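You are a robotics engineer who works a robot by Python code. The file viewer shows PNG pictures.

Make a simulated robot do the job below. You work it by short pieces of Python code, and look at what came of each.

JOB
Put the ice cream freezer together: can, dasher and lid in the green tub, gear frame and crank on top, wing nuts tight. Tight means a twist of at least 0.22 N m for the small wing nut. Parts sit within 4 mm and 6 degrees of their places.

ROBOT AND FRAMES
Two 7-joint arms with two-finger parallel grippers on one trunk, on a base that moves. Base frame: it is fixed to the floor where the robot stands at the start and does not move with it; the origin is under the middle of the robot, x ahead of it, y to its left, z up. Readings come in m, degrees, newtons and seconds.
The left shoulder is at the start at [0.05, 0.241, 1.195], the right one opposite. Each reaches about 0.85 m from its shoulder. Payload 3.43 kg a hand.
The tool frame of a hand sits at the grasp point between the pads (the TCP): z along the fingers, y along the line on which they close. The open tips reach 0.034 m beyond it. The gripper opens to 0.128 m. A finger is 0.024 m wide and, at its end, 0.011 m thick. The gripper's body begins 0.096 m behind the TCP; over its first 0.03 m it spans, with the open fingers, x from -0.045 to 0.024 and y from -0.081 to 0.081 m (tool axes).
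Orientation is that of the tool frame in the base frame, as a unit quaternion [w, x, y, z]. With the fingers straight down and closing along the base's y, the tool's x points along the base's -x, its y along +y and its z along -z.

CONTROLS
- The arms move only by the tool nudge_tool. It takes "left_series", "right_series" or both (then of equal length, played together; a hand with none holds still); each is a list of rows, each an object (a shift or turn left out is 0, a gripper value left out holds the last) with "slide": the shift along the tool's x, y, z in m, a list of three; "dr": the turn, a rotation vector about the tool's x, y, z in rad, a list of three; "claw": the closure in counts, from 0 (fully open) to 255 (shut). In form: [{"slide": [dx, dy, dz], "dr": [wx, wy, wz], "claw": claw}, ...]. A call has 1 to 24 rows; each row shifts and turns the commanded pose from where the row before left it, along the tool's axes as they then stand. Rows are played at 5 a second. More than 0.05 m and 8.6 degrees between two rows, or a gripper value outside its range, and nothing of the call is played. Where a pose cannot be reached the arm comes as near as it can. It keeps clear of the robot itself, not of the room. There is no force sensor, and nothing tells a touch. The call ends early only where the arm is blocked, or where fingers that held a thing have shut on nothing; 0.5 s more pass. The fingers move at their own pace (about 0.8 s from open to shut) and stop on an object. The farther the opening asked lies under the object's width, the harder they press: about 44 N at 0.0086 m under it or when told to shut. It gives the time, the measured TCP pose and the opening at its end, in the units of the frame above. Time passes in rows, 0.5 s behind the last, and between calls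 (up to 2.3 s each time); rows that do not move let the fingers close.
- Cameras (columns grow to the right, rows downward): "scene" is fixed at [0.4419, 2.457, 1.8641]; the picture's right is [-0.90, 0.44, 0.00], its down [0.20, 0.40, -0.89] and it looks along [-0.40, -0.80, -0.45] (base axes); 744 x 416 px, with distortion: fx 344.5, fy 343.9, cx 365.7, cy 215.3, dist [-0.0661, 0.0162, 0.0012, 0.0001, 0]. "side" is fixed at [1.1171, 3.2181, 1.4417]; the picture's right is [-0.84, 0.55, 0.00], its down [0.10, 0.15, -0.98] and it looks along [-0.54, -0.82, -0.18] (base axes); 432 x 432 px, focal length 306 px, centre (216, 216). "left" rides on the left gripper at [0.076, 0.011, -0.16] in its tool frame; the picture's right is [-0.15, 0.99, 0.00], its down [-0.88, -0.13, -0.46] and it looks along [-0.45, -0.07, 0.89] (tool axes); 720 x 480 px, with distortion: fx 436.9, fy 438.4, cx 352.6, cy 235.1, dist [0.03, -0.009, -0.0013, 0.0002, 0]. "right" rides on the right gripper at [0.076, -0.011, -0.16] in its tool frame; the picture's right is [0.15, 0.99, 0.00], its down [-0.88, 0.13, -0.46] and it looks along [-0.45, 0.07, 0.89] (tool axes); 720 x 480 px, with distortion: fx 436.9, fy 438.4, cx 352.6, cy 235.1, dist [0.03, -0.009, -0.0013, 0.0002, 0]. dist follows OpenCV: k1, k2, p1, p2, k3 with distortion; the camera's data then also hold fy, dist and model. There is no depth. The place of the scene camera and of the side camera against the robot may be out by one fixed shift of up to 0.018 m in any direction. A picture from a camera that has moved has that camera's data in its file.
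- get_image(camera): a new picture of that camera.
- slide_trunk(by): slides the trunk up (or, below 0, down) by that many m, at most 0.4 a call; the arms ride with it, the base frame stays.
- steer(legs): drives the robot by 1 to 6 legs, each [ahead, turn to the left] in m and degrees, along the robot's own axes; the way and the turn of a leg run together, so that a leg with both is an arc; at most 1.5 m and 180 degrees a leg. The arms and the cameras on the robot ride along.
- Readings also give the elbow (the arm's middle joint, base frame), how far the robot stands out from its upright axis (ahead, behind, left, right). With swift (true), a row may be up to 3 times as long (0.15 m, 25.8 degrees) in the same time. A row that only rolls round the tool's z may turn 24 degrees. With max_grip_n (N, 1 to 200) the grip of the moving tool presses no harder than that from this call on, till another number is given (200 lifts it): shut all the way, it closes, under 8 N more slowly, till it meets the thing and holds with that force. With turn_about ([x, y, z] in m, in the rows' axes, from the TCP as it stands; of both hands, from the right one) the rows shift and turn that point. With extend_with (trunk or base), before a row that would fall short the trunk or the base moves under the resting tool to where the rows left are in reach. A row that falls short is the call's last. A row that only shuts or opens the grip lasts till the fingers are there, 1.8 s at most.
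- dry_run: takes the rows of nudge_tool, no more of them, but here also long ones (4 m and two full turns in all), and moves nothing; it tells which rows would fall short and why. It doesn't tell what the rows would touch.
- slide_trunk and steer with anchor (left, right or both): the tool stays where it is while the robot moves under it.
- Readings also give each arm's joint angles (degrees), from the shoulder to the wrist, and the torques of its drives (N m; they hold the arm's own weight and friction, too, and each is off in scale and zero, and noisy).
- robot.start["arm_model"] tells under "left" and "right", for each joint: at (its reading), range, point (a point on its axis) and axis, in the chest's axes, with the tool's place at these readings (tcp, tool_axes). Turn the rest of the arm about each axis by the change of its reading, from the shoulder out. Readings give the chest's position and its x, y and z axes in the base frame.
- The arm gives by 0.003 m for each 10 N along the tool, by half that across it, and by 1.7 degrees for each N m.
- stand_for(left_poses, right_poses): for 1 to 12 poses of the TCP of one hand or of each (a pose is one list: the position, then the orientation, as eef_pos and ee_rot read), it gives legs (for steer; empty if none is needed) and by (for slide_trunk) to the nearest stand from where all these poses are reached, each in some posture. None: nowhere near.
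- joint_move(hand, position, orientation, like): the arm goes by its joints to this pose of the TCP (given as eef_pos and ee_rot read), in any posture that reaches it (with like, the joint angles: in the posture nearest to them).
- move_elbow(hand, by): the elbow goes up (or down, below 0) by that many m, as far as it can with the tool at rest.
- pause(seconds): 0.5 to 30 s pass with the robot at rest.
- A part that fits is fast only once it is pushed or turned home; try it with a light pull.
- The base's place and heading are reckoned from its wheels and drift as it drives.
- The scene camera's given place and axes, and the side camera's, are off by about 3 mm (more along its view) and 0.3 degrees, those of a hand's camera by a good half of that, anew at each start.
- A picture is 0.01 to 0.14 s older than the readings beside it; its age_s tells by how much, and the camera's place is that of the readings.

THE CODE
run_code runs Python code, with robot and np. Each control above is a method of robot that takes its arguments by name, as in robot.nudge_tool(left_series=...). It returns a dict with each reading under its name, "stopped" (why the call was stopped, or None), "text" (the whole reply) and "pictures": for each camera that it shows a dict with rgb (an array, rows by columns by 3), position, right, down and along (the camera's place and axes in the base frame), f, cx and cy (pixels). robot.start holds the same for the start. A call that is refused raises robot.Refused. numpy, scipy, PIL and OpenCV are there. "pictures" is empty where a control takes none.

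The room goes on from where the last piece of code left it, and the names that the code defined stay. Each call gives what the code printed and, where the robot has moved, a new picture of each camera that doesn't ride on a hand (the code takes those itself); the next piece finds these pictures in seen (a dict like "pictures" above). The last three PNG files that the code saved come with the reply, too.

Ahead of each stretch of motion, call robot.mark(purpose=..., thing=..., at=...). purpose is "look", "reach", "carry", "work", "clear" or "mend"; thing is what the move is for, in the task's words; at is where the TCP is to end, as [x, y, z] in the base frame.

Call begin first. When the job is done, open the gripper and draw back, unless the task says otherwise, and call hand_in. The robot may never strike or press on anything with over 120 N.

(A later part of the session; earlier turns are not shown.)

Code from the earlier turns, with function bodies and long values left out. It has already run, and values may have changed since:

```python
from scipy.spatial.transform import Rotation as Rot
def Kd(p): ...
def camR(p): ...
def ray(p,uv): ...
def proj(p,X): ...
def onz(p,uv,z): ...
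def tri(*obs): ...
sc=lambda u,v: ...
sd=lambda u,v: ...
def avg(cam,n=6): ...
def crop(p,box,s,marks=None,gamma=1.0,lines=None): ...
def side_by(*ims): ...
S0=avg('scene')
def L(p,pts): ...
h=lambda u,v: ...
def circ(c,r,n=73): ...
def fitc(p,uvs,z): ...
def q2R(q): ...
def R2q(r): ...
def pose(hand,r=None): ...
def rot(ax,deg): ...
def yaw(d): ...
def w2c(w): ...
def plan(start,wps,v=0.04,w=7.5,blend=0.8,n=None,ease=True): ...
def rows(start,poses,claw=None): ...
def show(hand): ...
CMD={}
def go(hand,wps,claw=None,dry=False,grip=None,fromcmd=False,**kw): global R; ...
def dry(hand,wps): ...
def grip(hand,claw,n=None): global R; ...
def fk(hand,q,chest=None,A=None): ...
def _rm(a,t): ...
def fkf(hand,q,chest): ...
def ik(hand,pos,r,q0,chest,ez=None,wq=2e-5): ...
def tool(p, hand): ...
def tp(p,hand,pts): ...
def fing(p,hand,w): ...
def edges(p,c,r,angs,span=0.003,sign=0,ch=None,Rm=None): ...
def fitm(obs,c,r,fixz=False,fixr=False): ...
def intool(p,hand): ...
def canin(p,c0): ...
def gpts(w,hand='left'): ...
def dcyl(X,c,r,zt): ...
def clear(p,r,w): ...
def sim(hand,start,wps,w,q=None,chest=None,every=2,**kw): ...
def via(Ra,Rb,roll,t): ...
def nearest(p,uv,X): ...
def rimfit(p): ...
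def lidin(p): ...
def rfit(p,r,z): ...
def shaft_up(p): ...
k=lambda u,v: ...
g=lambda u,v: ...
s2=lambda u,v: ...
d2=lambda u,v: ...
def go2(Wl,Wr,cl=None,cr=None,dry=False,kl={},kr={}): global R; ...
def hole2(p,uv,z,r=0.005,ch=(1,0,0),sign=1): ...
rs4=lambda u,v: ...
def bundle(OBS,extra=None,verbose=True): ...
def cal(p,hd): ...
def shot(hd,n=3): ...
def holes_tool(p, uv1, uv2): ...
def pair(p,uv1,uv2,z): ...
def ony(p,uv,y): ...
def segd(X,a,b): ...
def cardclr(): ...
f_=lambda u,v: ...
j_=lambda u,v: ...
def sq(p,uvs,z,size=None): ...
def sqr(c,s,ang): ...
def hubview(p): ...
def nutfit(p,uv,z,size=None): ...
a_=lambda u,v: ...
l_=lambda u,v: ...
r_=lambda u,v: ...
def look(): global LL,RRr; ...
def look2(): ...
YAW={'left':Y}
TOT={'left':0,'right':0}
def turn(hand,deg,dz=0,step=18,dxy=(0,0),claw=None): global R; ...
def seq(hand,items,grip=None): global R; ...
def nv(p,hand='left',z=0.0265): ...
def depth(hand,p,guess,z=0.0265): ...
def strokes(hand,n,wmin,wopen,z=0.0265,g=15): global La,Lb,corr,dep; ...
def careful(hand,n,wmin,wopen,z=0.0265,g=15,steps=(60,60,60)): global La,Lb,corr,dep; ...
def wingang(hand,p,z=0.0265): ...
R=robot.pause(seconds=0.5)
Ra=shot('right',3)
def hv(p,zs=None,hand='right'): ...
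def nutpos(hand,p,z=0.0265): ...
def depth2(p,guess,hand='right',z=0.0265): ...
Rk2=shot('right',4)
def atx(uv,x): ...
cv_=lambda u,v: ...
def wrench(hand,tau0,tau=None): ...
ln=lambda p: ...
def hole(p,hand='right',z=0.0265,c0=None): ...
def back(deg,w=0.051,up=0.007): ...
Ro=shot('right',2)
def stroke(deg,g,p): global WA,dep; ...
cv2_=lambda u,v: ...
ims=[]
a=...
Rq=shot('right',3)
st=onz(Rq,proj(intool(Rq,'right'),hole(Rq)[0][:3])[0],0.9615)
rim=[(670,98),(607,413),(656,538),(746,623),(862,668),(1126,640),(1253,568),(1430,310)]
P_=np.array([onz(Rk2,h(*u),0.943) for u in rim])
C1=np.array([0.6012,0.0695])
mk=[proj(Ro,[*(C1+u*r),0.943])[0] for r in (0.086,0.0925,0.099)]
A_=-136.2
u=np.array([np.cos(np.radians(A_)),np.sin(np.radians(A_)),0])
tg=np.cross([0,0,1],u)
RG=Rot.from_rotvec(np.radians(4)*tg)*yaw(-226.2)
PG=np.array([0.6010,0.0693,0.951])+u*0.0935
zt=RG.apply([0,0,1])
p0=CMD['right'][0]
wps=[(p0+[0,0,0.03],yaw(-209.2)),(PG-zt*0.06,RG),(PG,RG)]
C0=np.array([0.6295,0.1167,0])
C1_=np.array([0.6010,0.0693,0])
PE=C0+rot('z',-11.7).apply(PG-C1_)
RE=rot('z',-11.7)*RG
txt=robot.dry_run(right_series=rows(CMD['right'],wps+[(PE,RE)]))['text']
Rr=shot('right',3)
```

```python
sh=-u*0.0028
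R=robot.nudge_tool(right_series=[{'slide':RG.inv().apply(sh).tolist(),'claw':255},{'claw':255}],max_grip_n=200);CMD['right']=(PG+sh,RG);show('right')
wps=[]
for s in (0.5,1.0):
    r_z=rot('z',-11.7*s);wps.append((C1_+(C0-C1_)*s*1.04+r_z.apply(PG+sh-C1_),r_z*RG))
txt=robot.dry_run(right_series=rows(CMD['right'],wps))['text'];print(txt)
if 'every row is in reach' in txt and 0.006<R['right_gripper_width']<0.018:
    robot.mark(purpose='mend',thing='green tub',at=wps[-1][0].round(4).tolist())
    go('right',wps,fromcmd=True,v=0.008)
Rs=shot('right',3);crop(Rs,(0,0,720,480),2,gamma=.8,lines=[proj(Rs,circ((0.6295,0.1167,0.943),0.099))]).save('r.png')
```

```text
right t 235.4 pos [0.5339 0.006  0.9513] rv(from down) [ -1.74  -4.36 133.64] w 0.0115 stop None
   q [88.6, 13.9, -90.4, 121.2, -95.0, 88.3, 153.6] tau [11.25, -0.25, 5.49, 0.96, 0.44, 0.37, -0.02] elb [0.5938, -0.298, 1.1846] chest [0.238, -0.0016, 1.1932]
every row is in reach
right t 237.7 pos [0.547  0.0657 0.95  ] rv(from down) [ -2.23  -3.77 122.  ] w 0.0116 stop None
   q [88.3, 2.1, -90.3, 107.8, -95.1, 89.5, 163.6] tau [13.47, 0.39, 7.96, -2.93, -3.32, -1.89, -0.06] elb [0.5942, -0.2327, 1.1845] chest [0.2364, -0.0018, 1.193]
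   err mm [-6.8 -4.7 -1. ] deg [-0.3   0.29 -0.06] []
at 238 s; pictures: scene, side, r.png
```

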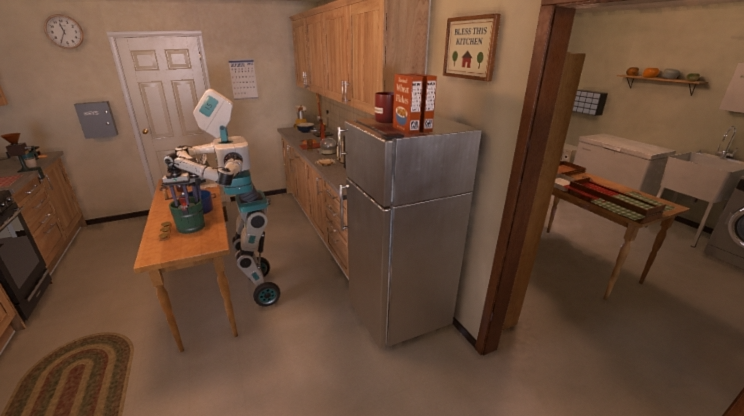

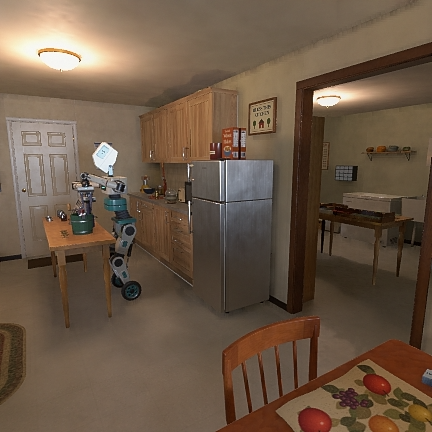

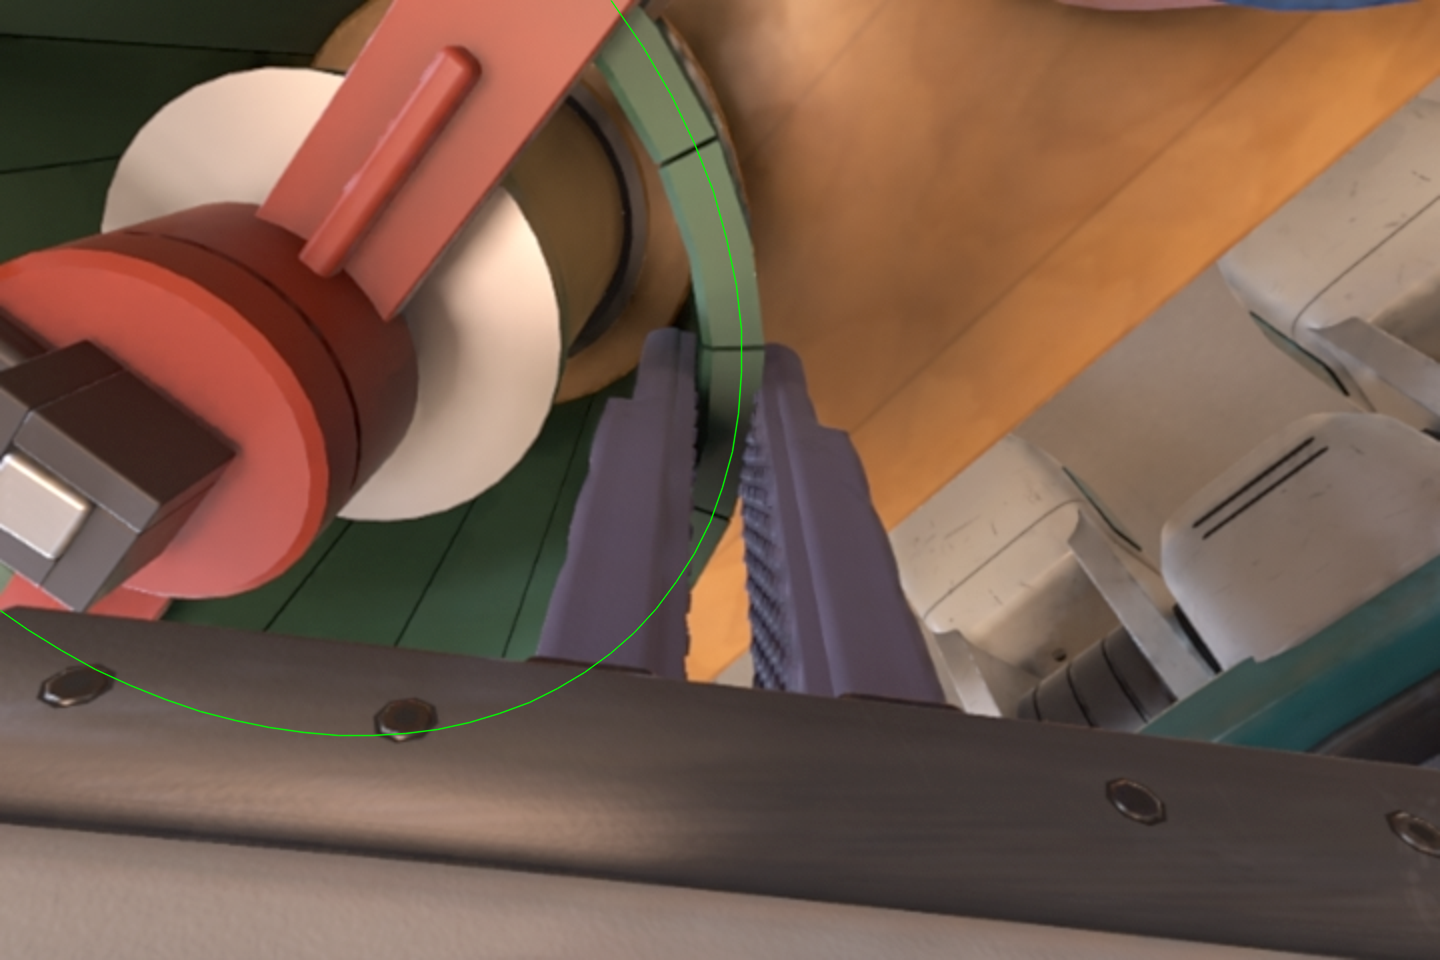

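```python
p0,r0=CMD['right'];zt=r0.apply([0,0,1]);end=np.array([0.495,0.045,1.125])
wps=[(p0+[-0.004,-0.003,0]-zt*0.07,r0),(end,yaw(-235))]
txt=robot.dry_run(right_series=rows(CMD['right'],wps))['text'];print(txt);assert 'every row is in reach' in txt
robot.mark(purpose='clear',thing='green tub',at=end.tolist())
sh=np.array([-0.004,-0.003,0])
R=robot.nudge_tool(right_series=[{'slide':r0.inv().apply(sh).tolist()},{'claw':w2c(0.032)}]);CMD['right']=(p0+sh,r0);show('right')
go('right',wps,fromcmd=True,v=0.03,claw={4:w2c(0.06)})
Rt_=shot('right',5);Lt=shot('left',3)
crop(Rt_,(0,0,720,480),2,gamma=.8,lines=[proj(Rt_,circ((0.6295,0.1167,0.943),0.099)),proj(Rt_,circ((0.568,-0.158,0.885),0.11))]).save('r.png')
crop(Rt_,(30,60,400,360),4,gamma=.75).save('r2.png')
S3=avg('scene',6);D3=avg('side',6)
side_by(crop(S0,(130,165,235,280),7,gamma=.7),crop(S3,(130,165,235,280),7,gamma=.7)).save('s.png')
```

```text
every row is in reach
right t 238.6 pos [0.55   0.0682 0.949 ] rv(from down) [ -2.37  -4.33 121.99] w 0.0316 stop None
   q [88.2, 2.2, -90.3, 108.0, -95.6, 89.1, 163.6] tau [11.59, 0.49, 6.55, 0.76, -0.15, -0.06, 0.08] elb [0.5973, -0.2322, 1.1872] chest [0.2378, -0.0012, 1.1942]
right t 240.7 pos [0.4948 0.0433 1.124 ] rv(from down) [ -0.28  -0.28 124.72] w 0.0605 stop None
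   q [116.4, 4.8, -79.5, 108.7, -61.3, 92.6, 162.2] tau [9.85, 2.19, 5.42, -2.18, -0.08, -0.05, 0.08] elb [0.5626, -0.2468, 1.3352] chest [0.2375, -0.0016, 1.1966]
   err mm [-0.2 -1.7 -1. ] deg [ 0.1  -0.31 -0.28] []
at 241 s; pictures: scene, side, r.png, r2.png, s.png
```

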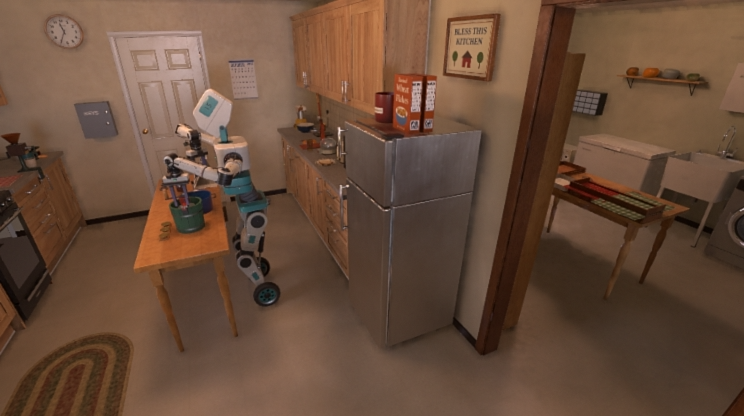

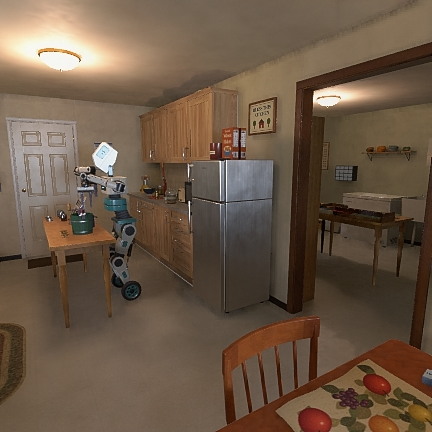

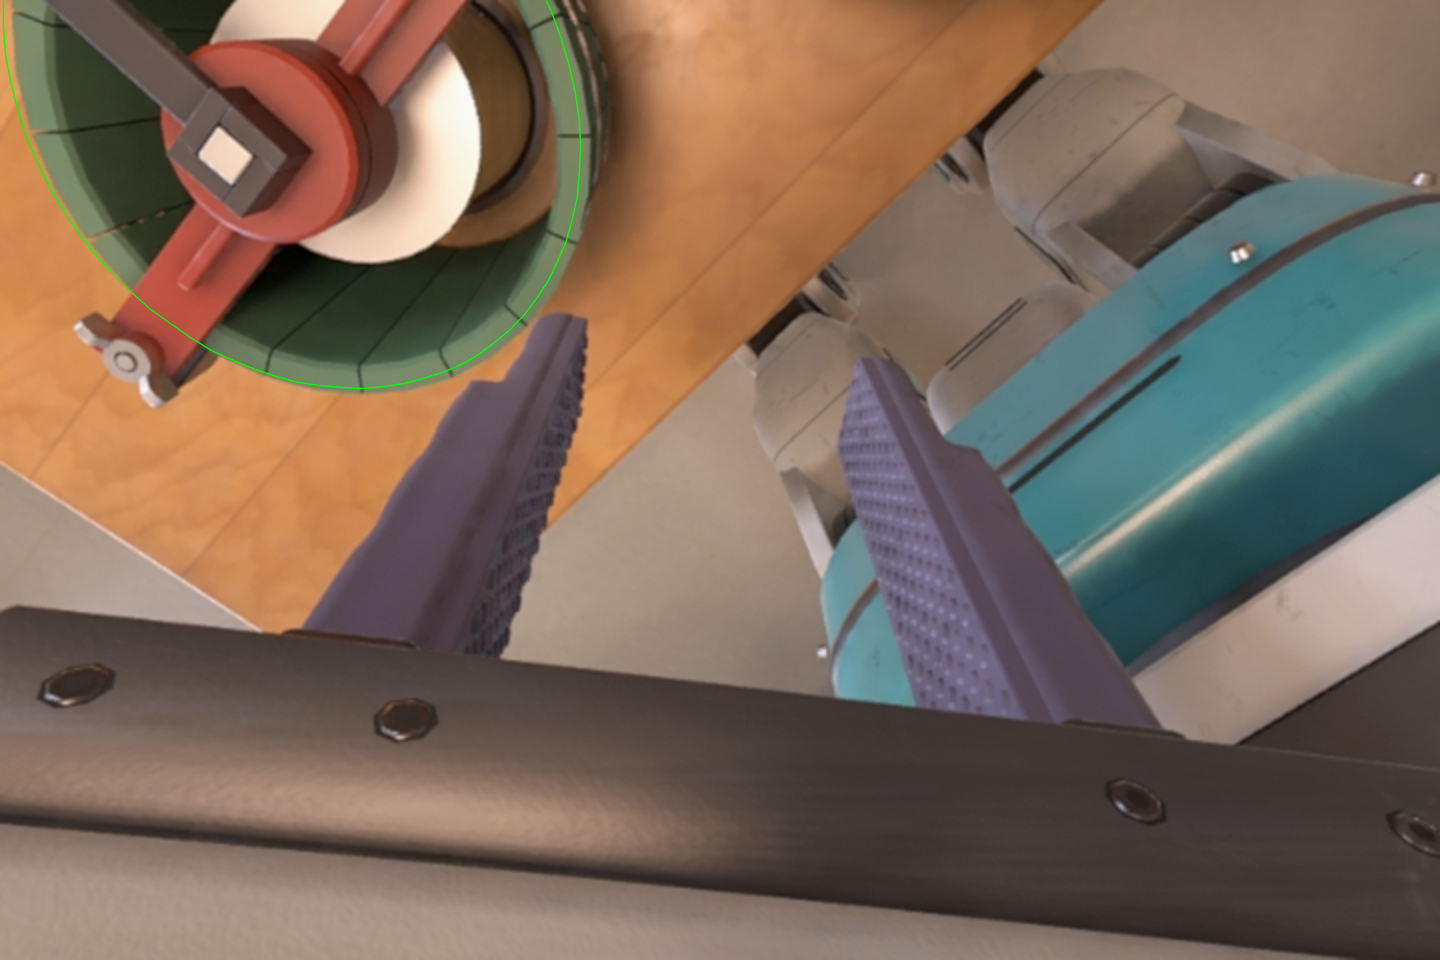

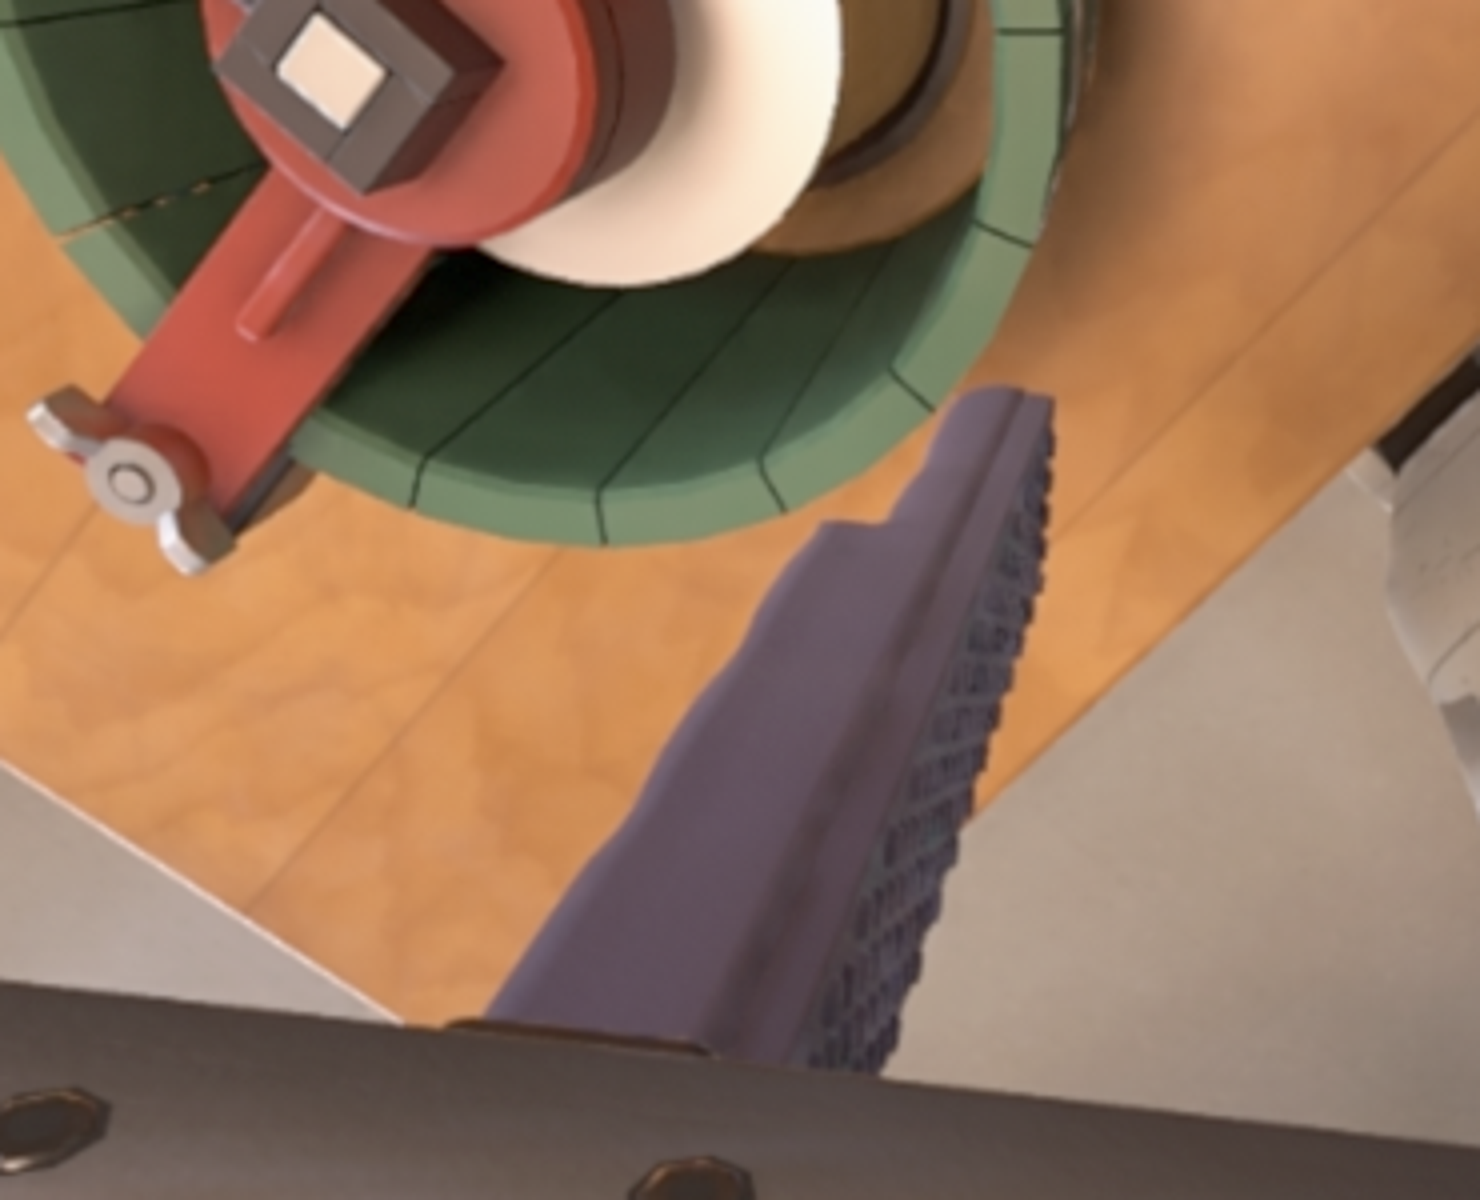

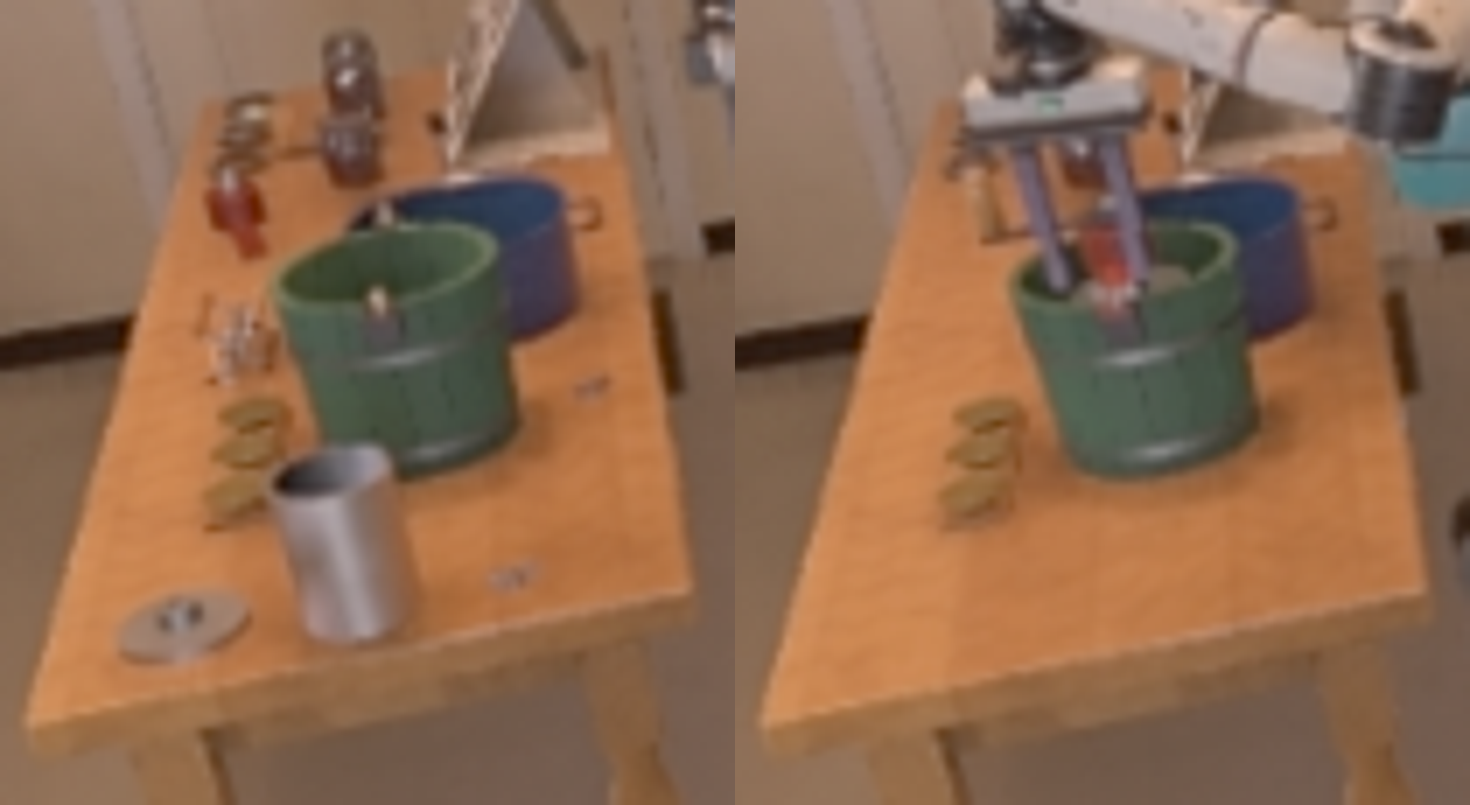

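```python
az_=lambda a,b:np.degrees(np.arctan2(*(a-b)[1::-1]))%180
c4=lambda u,v:(30+u/4-.5,60+v/4-.5);c7=lambda u,v:(530+u/7-.5,260+v/7-.5)
wn=az_(onz(Rt_,c4(36,410),0.9645),onz(Rt_,c4(198,570),0.9645));fn=az_(onz(Rt_,c4(108,398),0.9496),onz(Rt_,c4(268,175),0.9496))
wb=az_(onz(Ra,c7(632,573),0.9645),onz(Ra,c7(893,303),0.9645));fb=az_(onz(Ra,c7(110,352),0.9496),onz(Ra,c7(590,452),0.9496))
print('left nut wings vs frame: before',(wb-fb)%180,'now',(wn-fn)%180,'frame az',fb,fn)
rim=[(1062,30),(1033,247),(935,412),(786,513),(604,545),(412,508),(58,238)]
P_=np.array([onz(Rt_,c4(*u),0.943) for u in rim]+[onz(Rt_,h(30,133),0.943)])
A=np.c_[2*P_[:,:2],np.ones(len(P_))];s=np.linalg.lstsq(A,(P_[:,:2]**2).sum(1),rcond=None)[0];print('rim',s[:2],np.sqrt(s[2]+s[:2]@s[:2]))
c=np.array([*s[:2],0.917,0.052])
for sp in (0.005,0.002):
    e=edges(Rt_,c[:3],c[3],list(range(110,250,5)),span=sp,sign=-1,ch=(0,1,1));c,s_=fitm([(Rt_,e)],c[:3],c[3],fixz=True)
print('lid',c,s_)
print('spindle',onz(Rt_,h(225,155),1.004),tri((Rt_,h(225,155)),(Rs,h(30,506))))
c=np.array([*s[:2],0.79,0.056])
for sp in (0.004,0.002):
    e=edges(Rt_,c[:3],c[3],list(range(150,260,5)),span=sp,sign=1,ch=(1,0,0));c,s_=fitm([(Rt_,e)],c[:3],c[3],fixz=True)
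print('ring',c,s_)
crop(D3,(50,185,115,245),14,gamma=.7).save('s.png')
```

```text
left nut wings vs frame: before 78.50185979596787 now 77.81918626933037 frame az 89.58479647109661 88.11251120920352
rim [0.6264 0.1152] 0.09992201440271763
lid [0.6246 0.115  0.917  0.052 ] 6e-05
spindle [0.6269 0.1163 1.004 ] (array([0.6275, 0.1165, 1.0034]), [array([-0.5, -0.5]), array([1.3, 0.7])])
ring [0.6302 0.1218 0.79   0.0594] 0.00075
at 241 s; pictures: s.png
```

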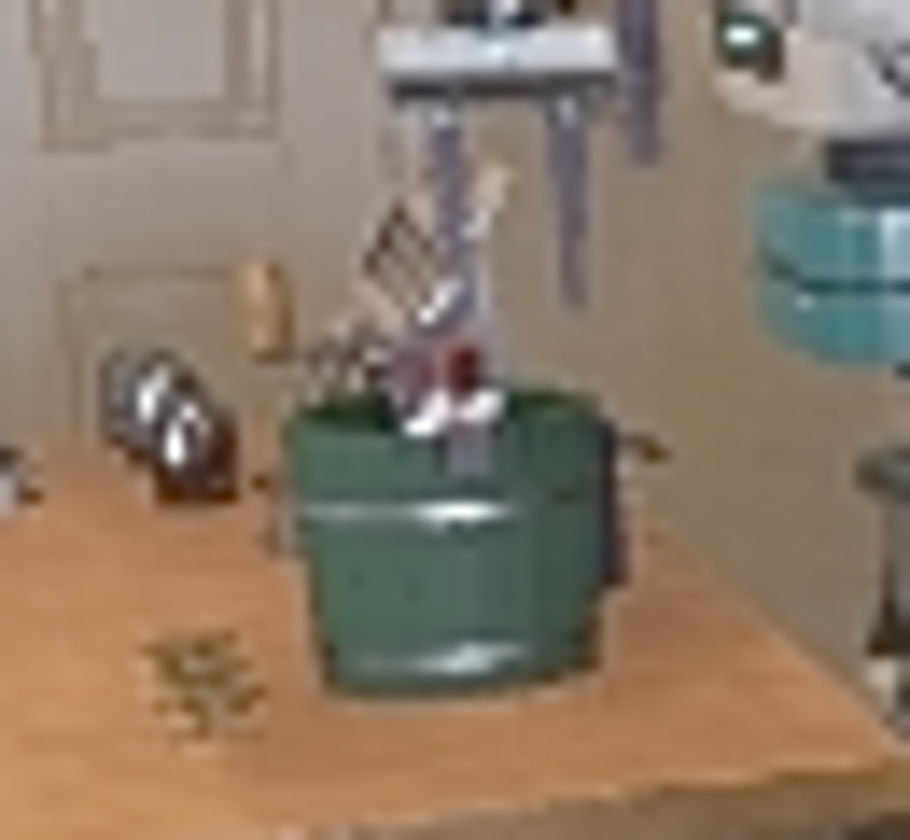

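Request:
hand_in()

```text
Handed in.
```

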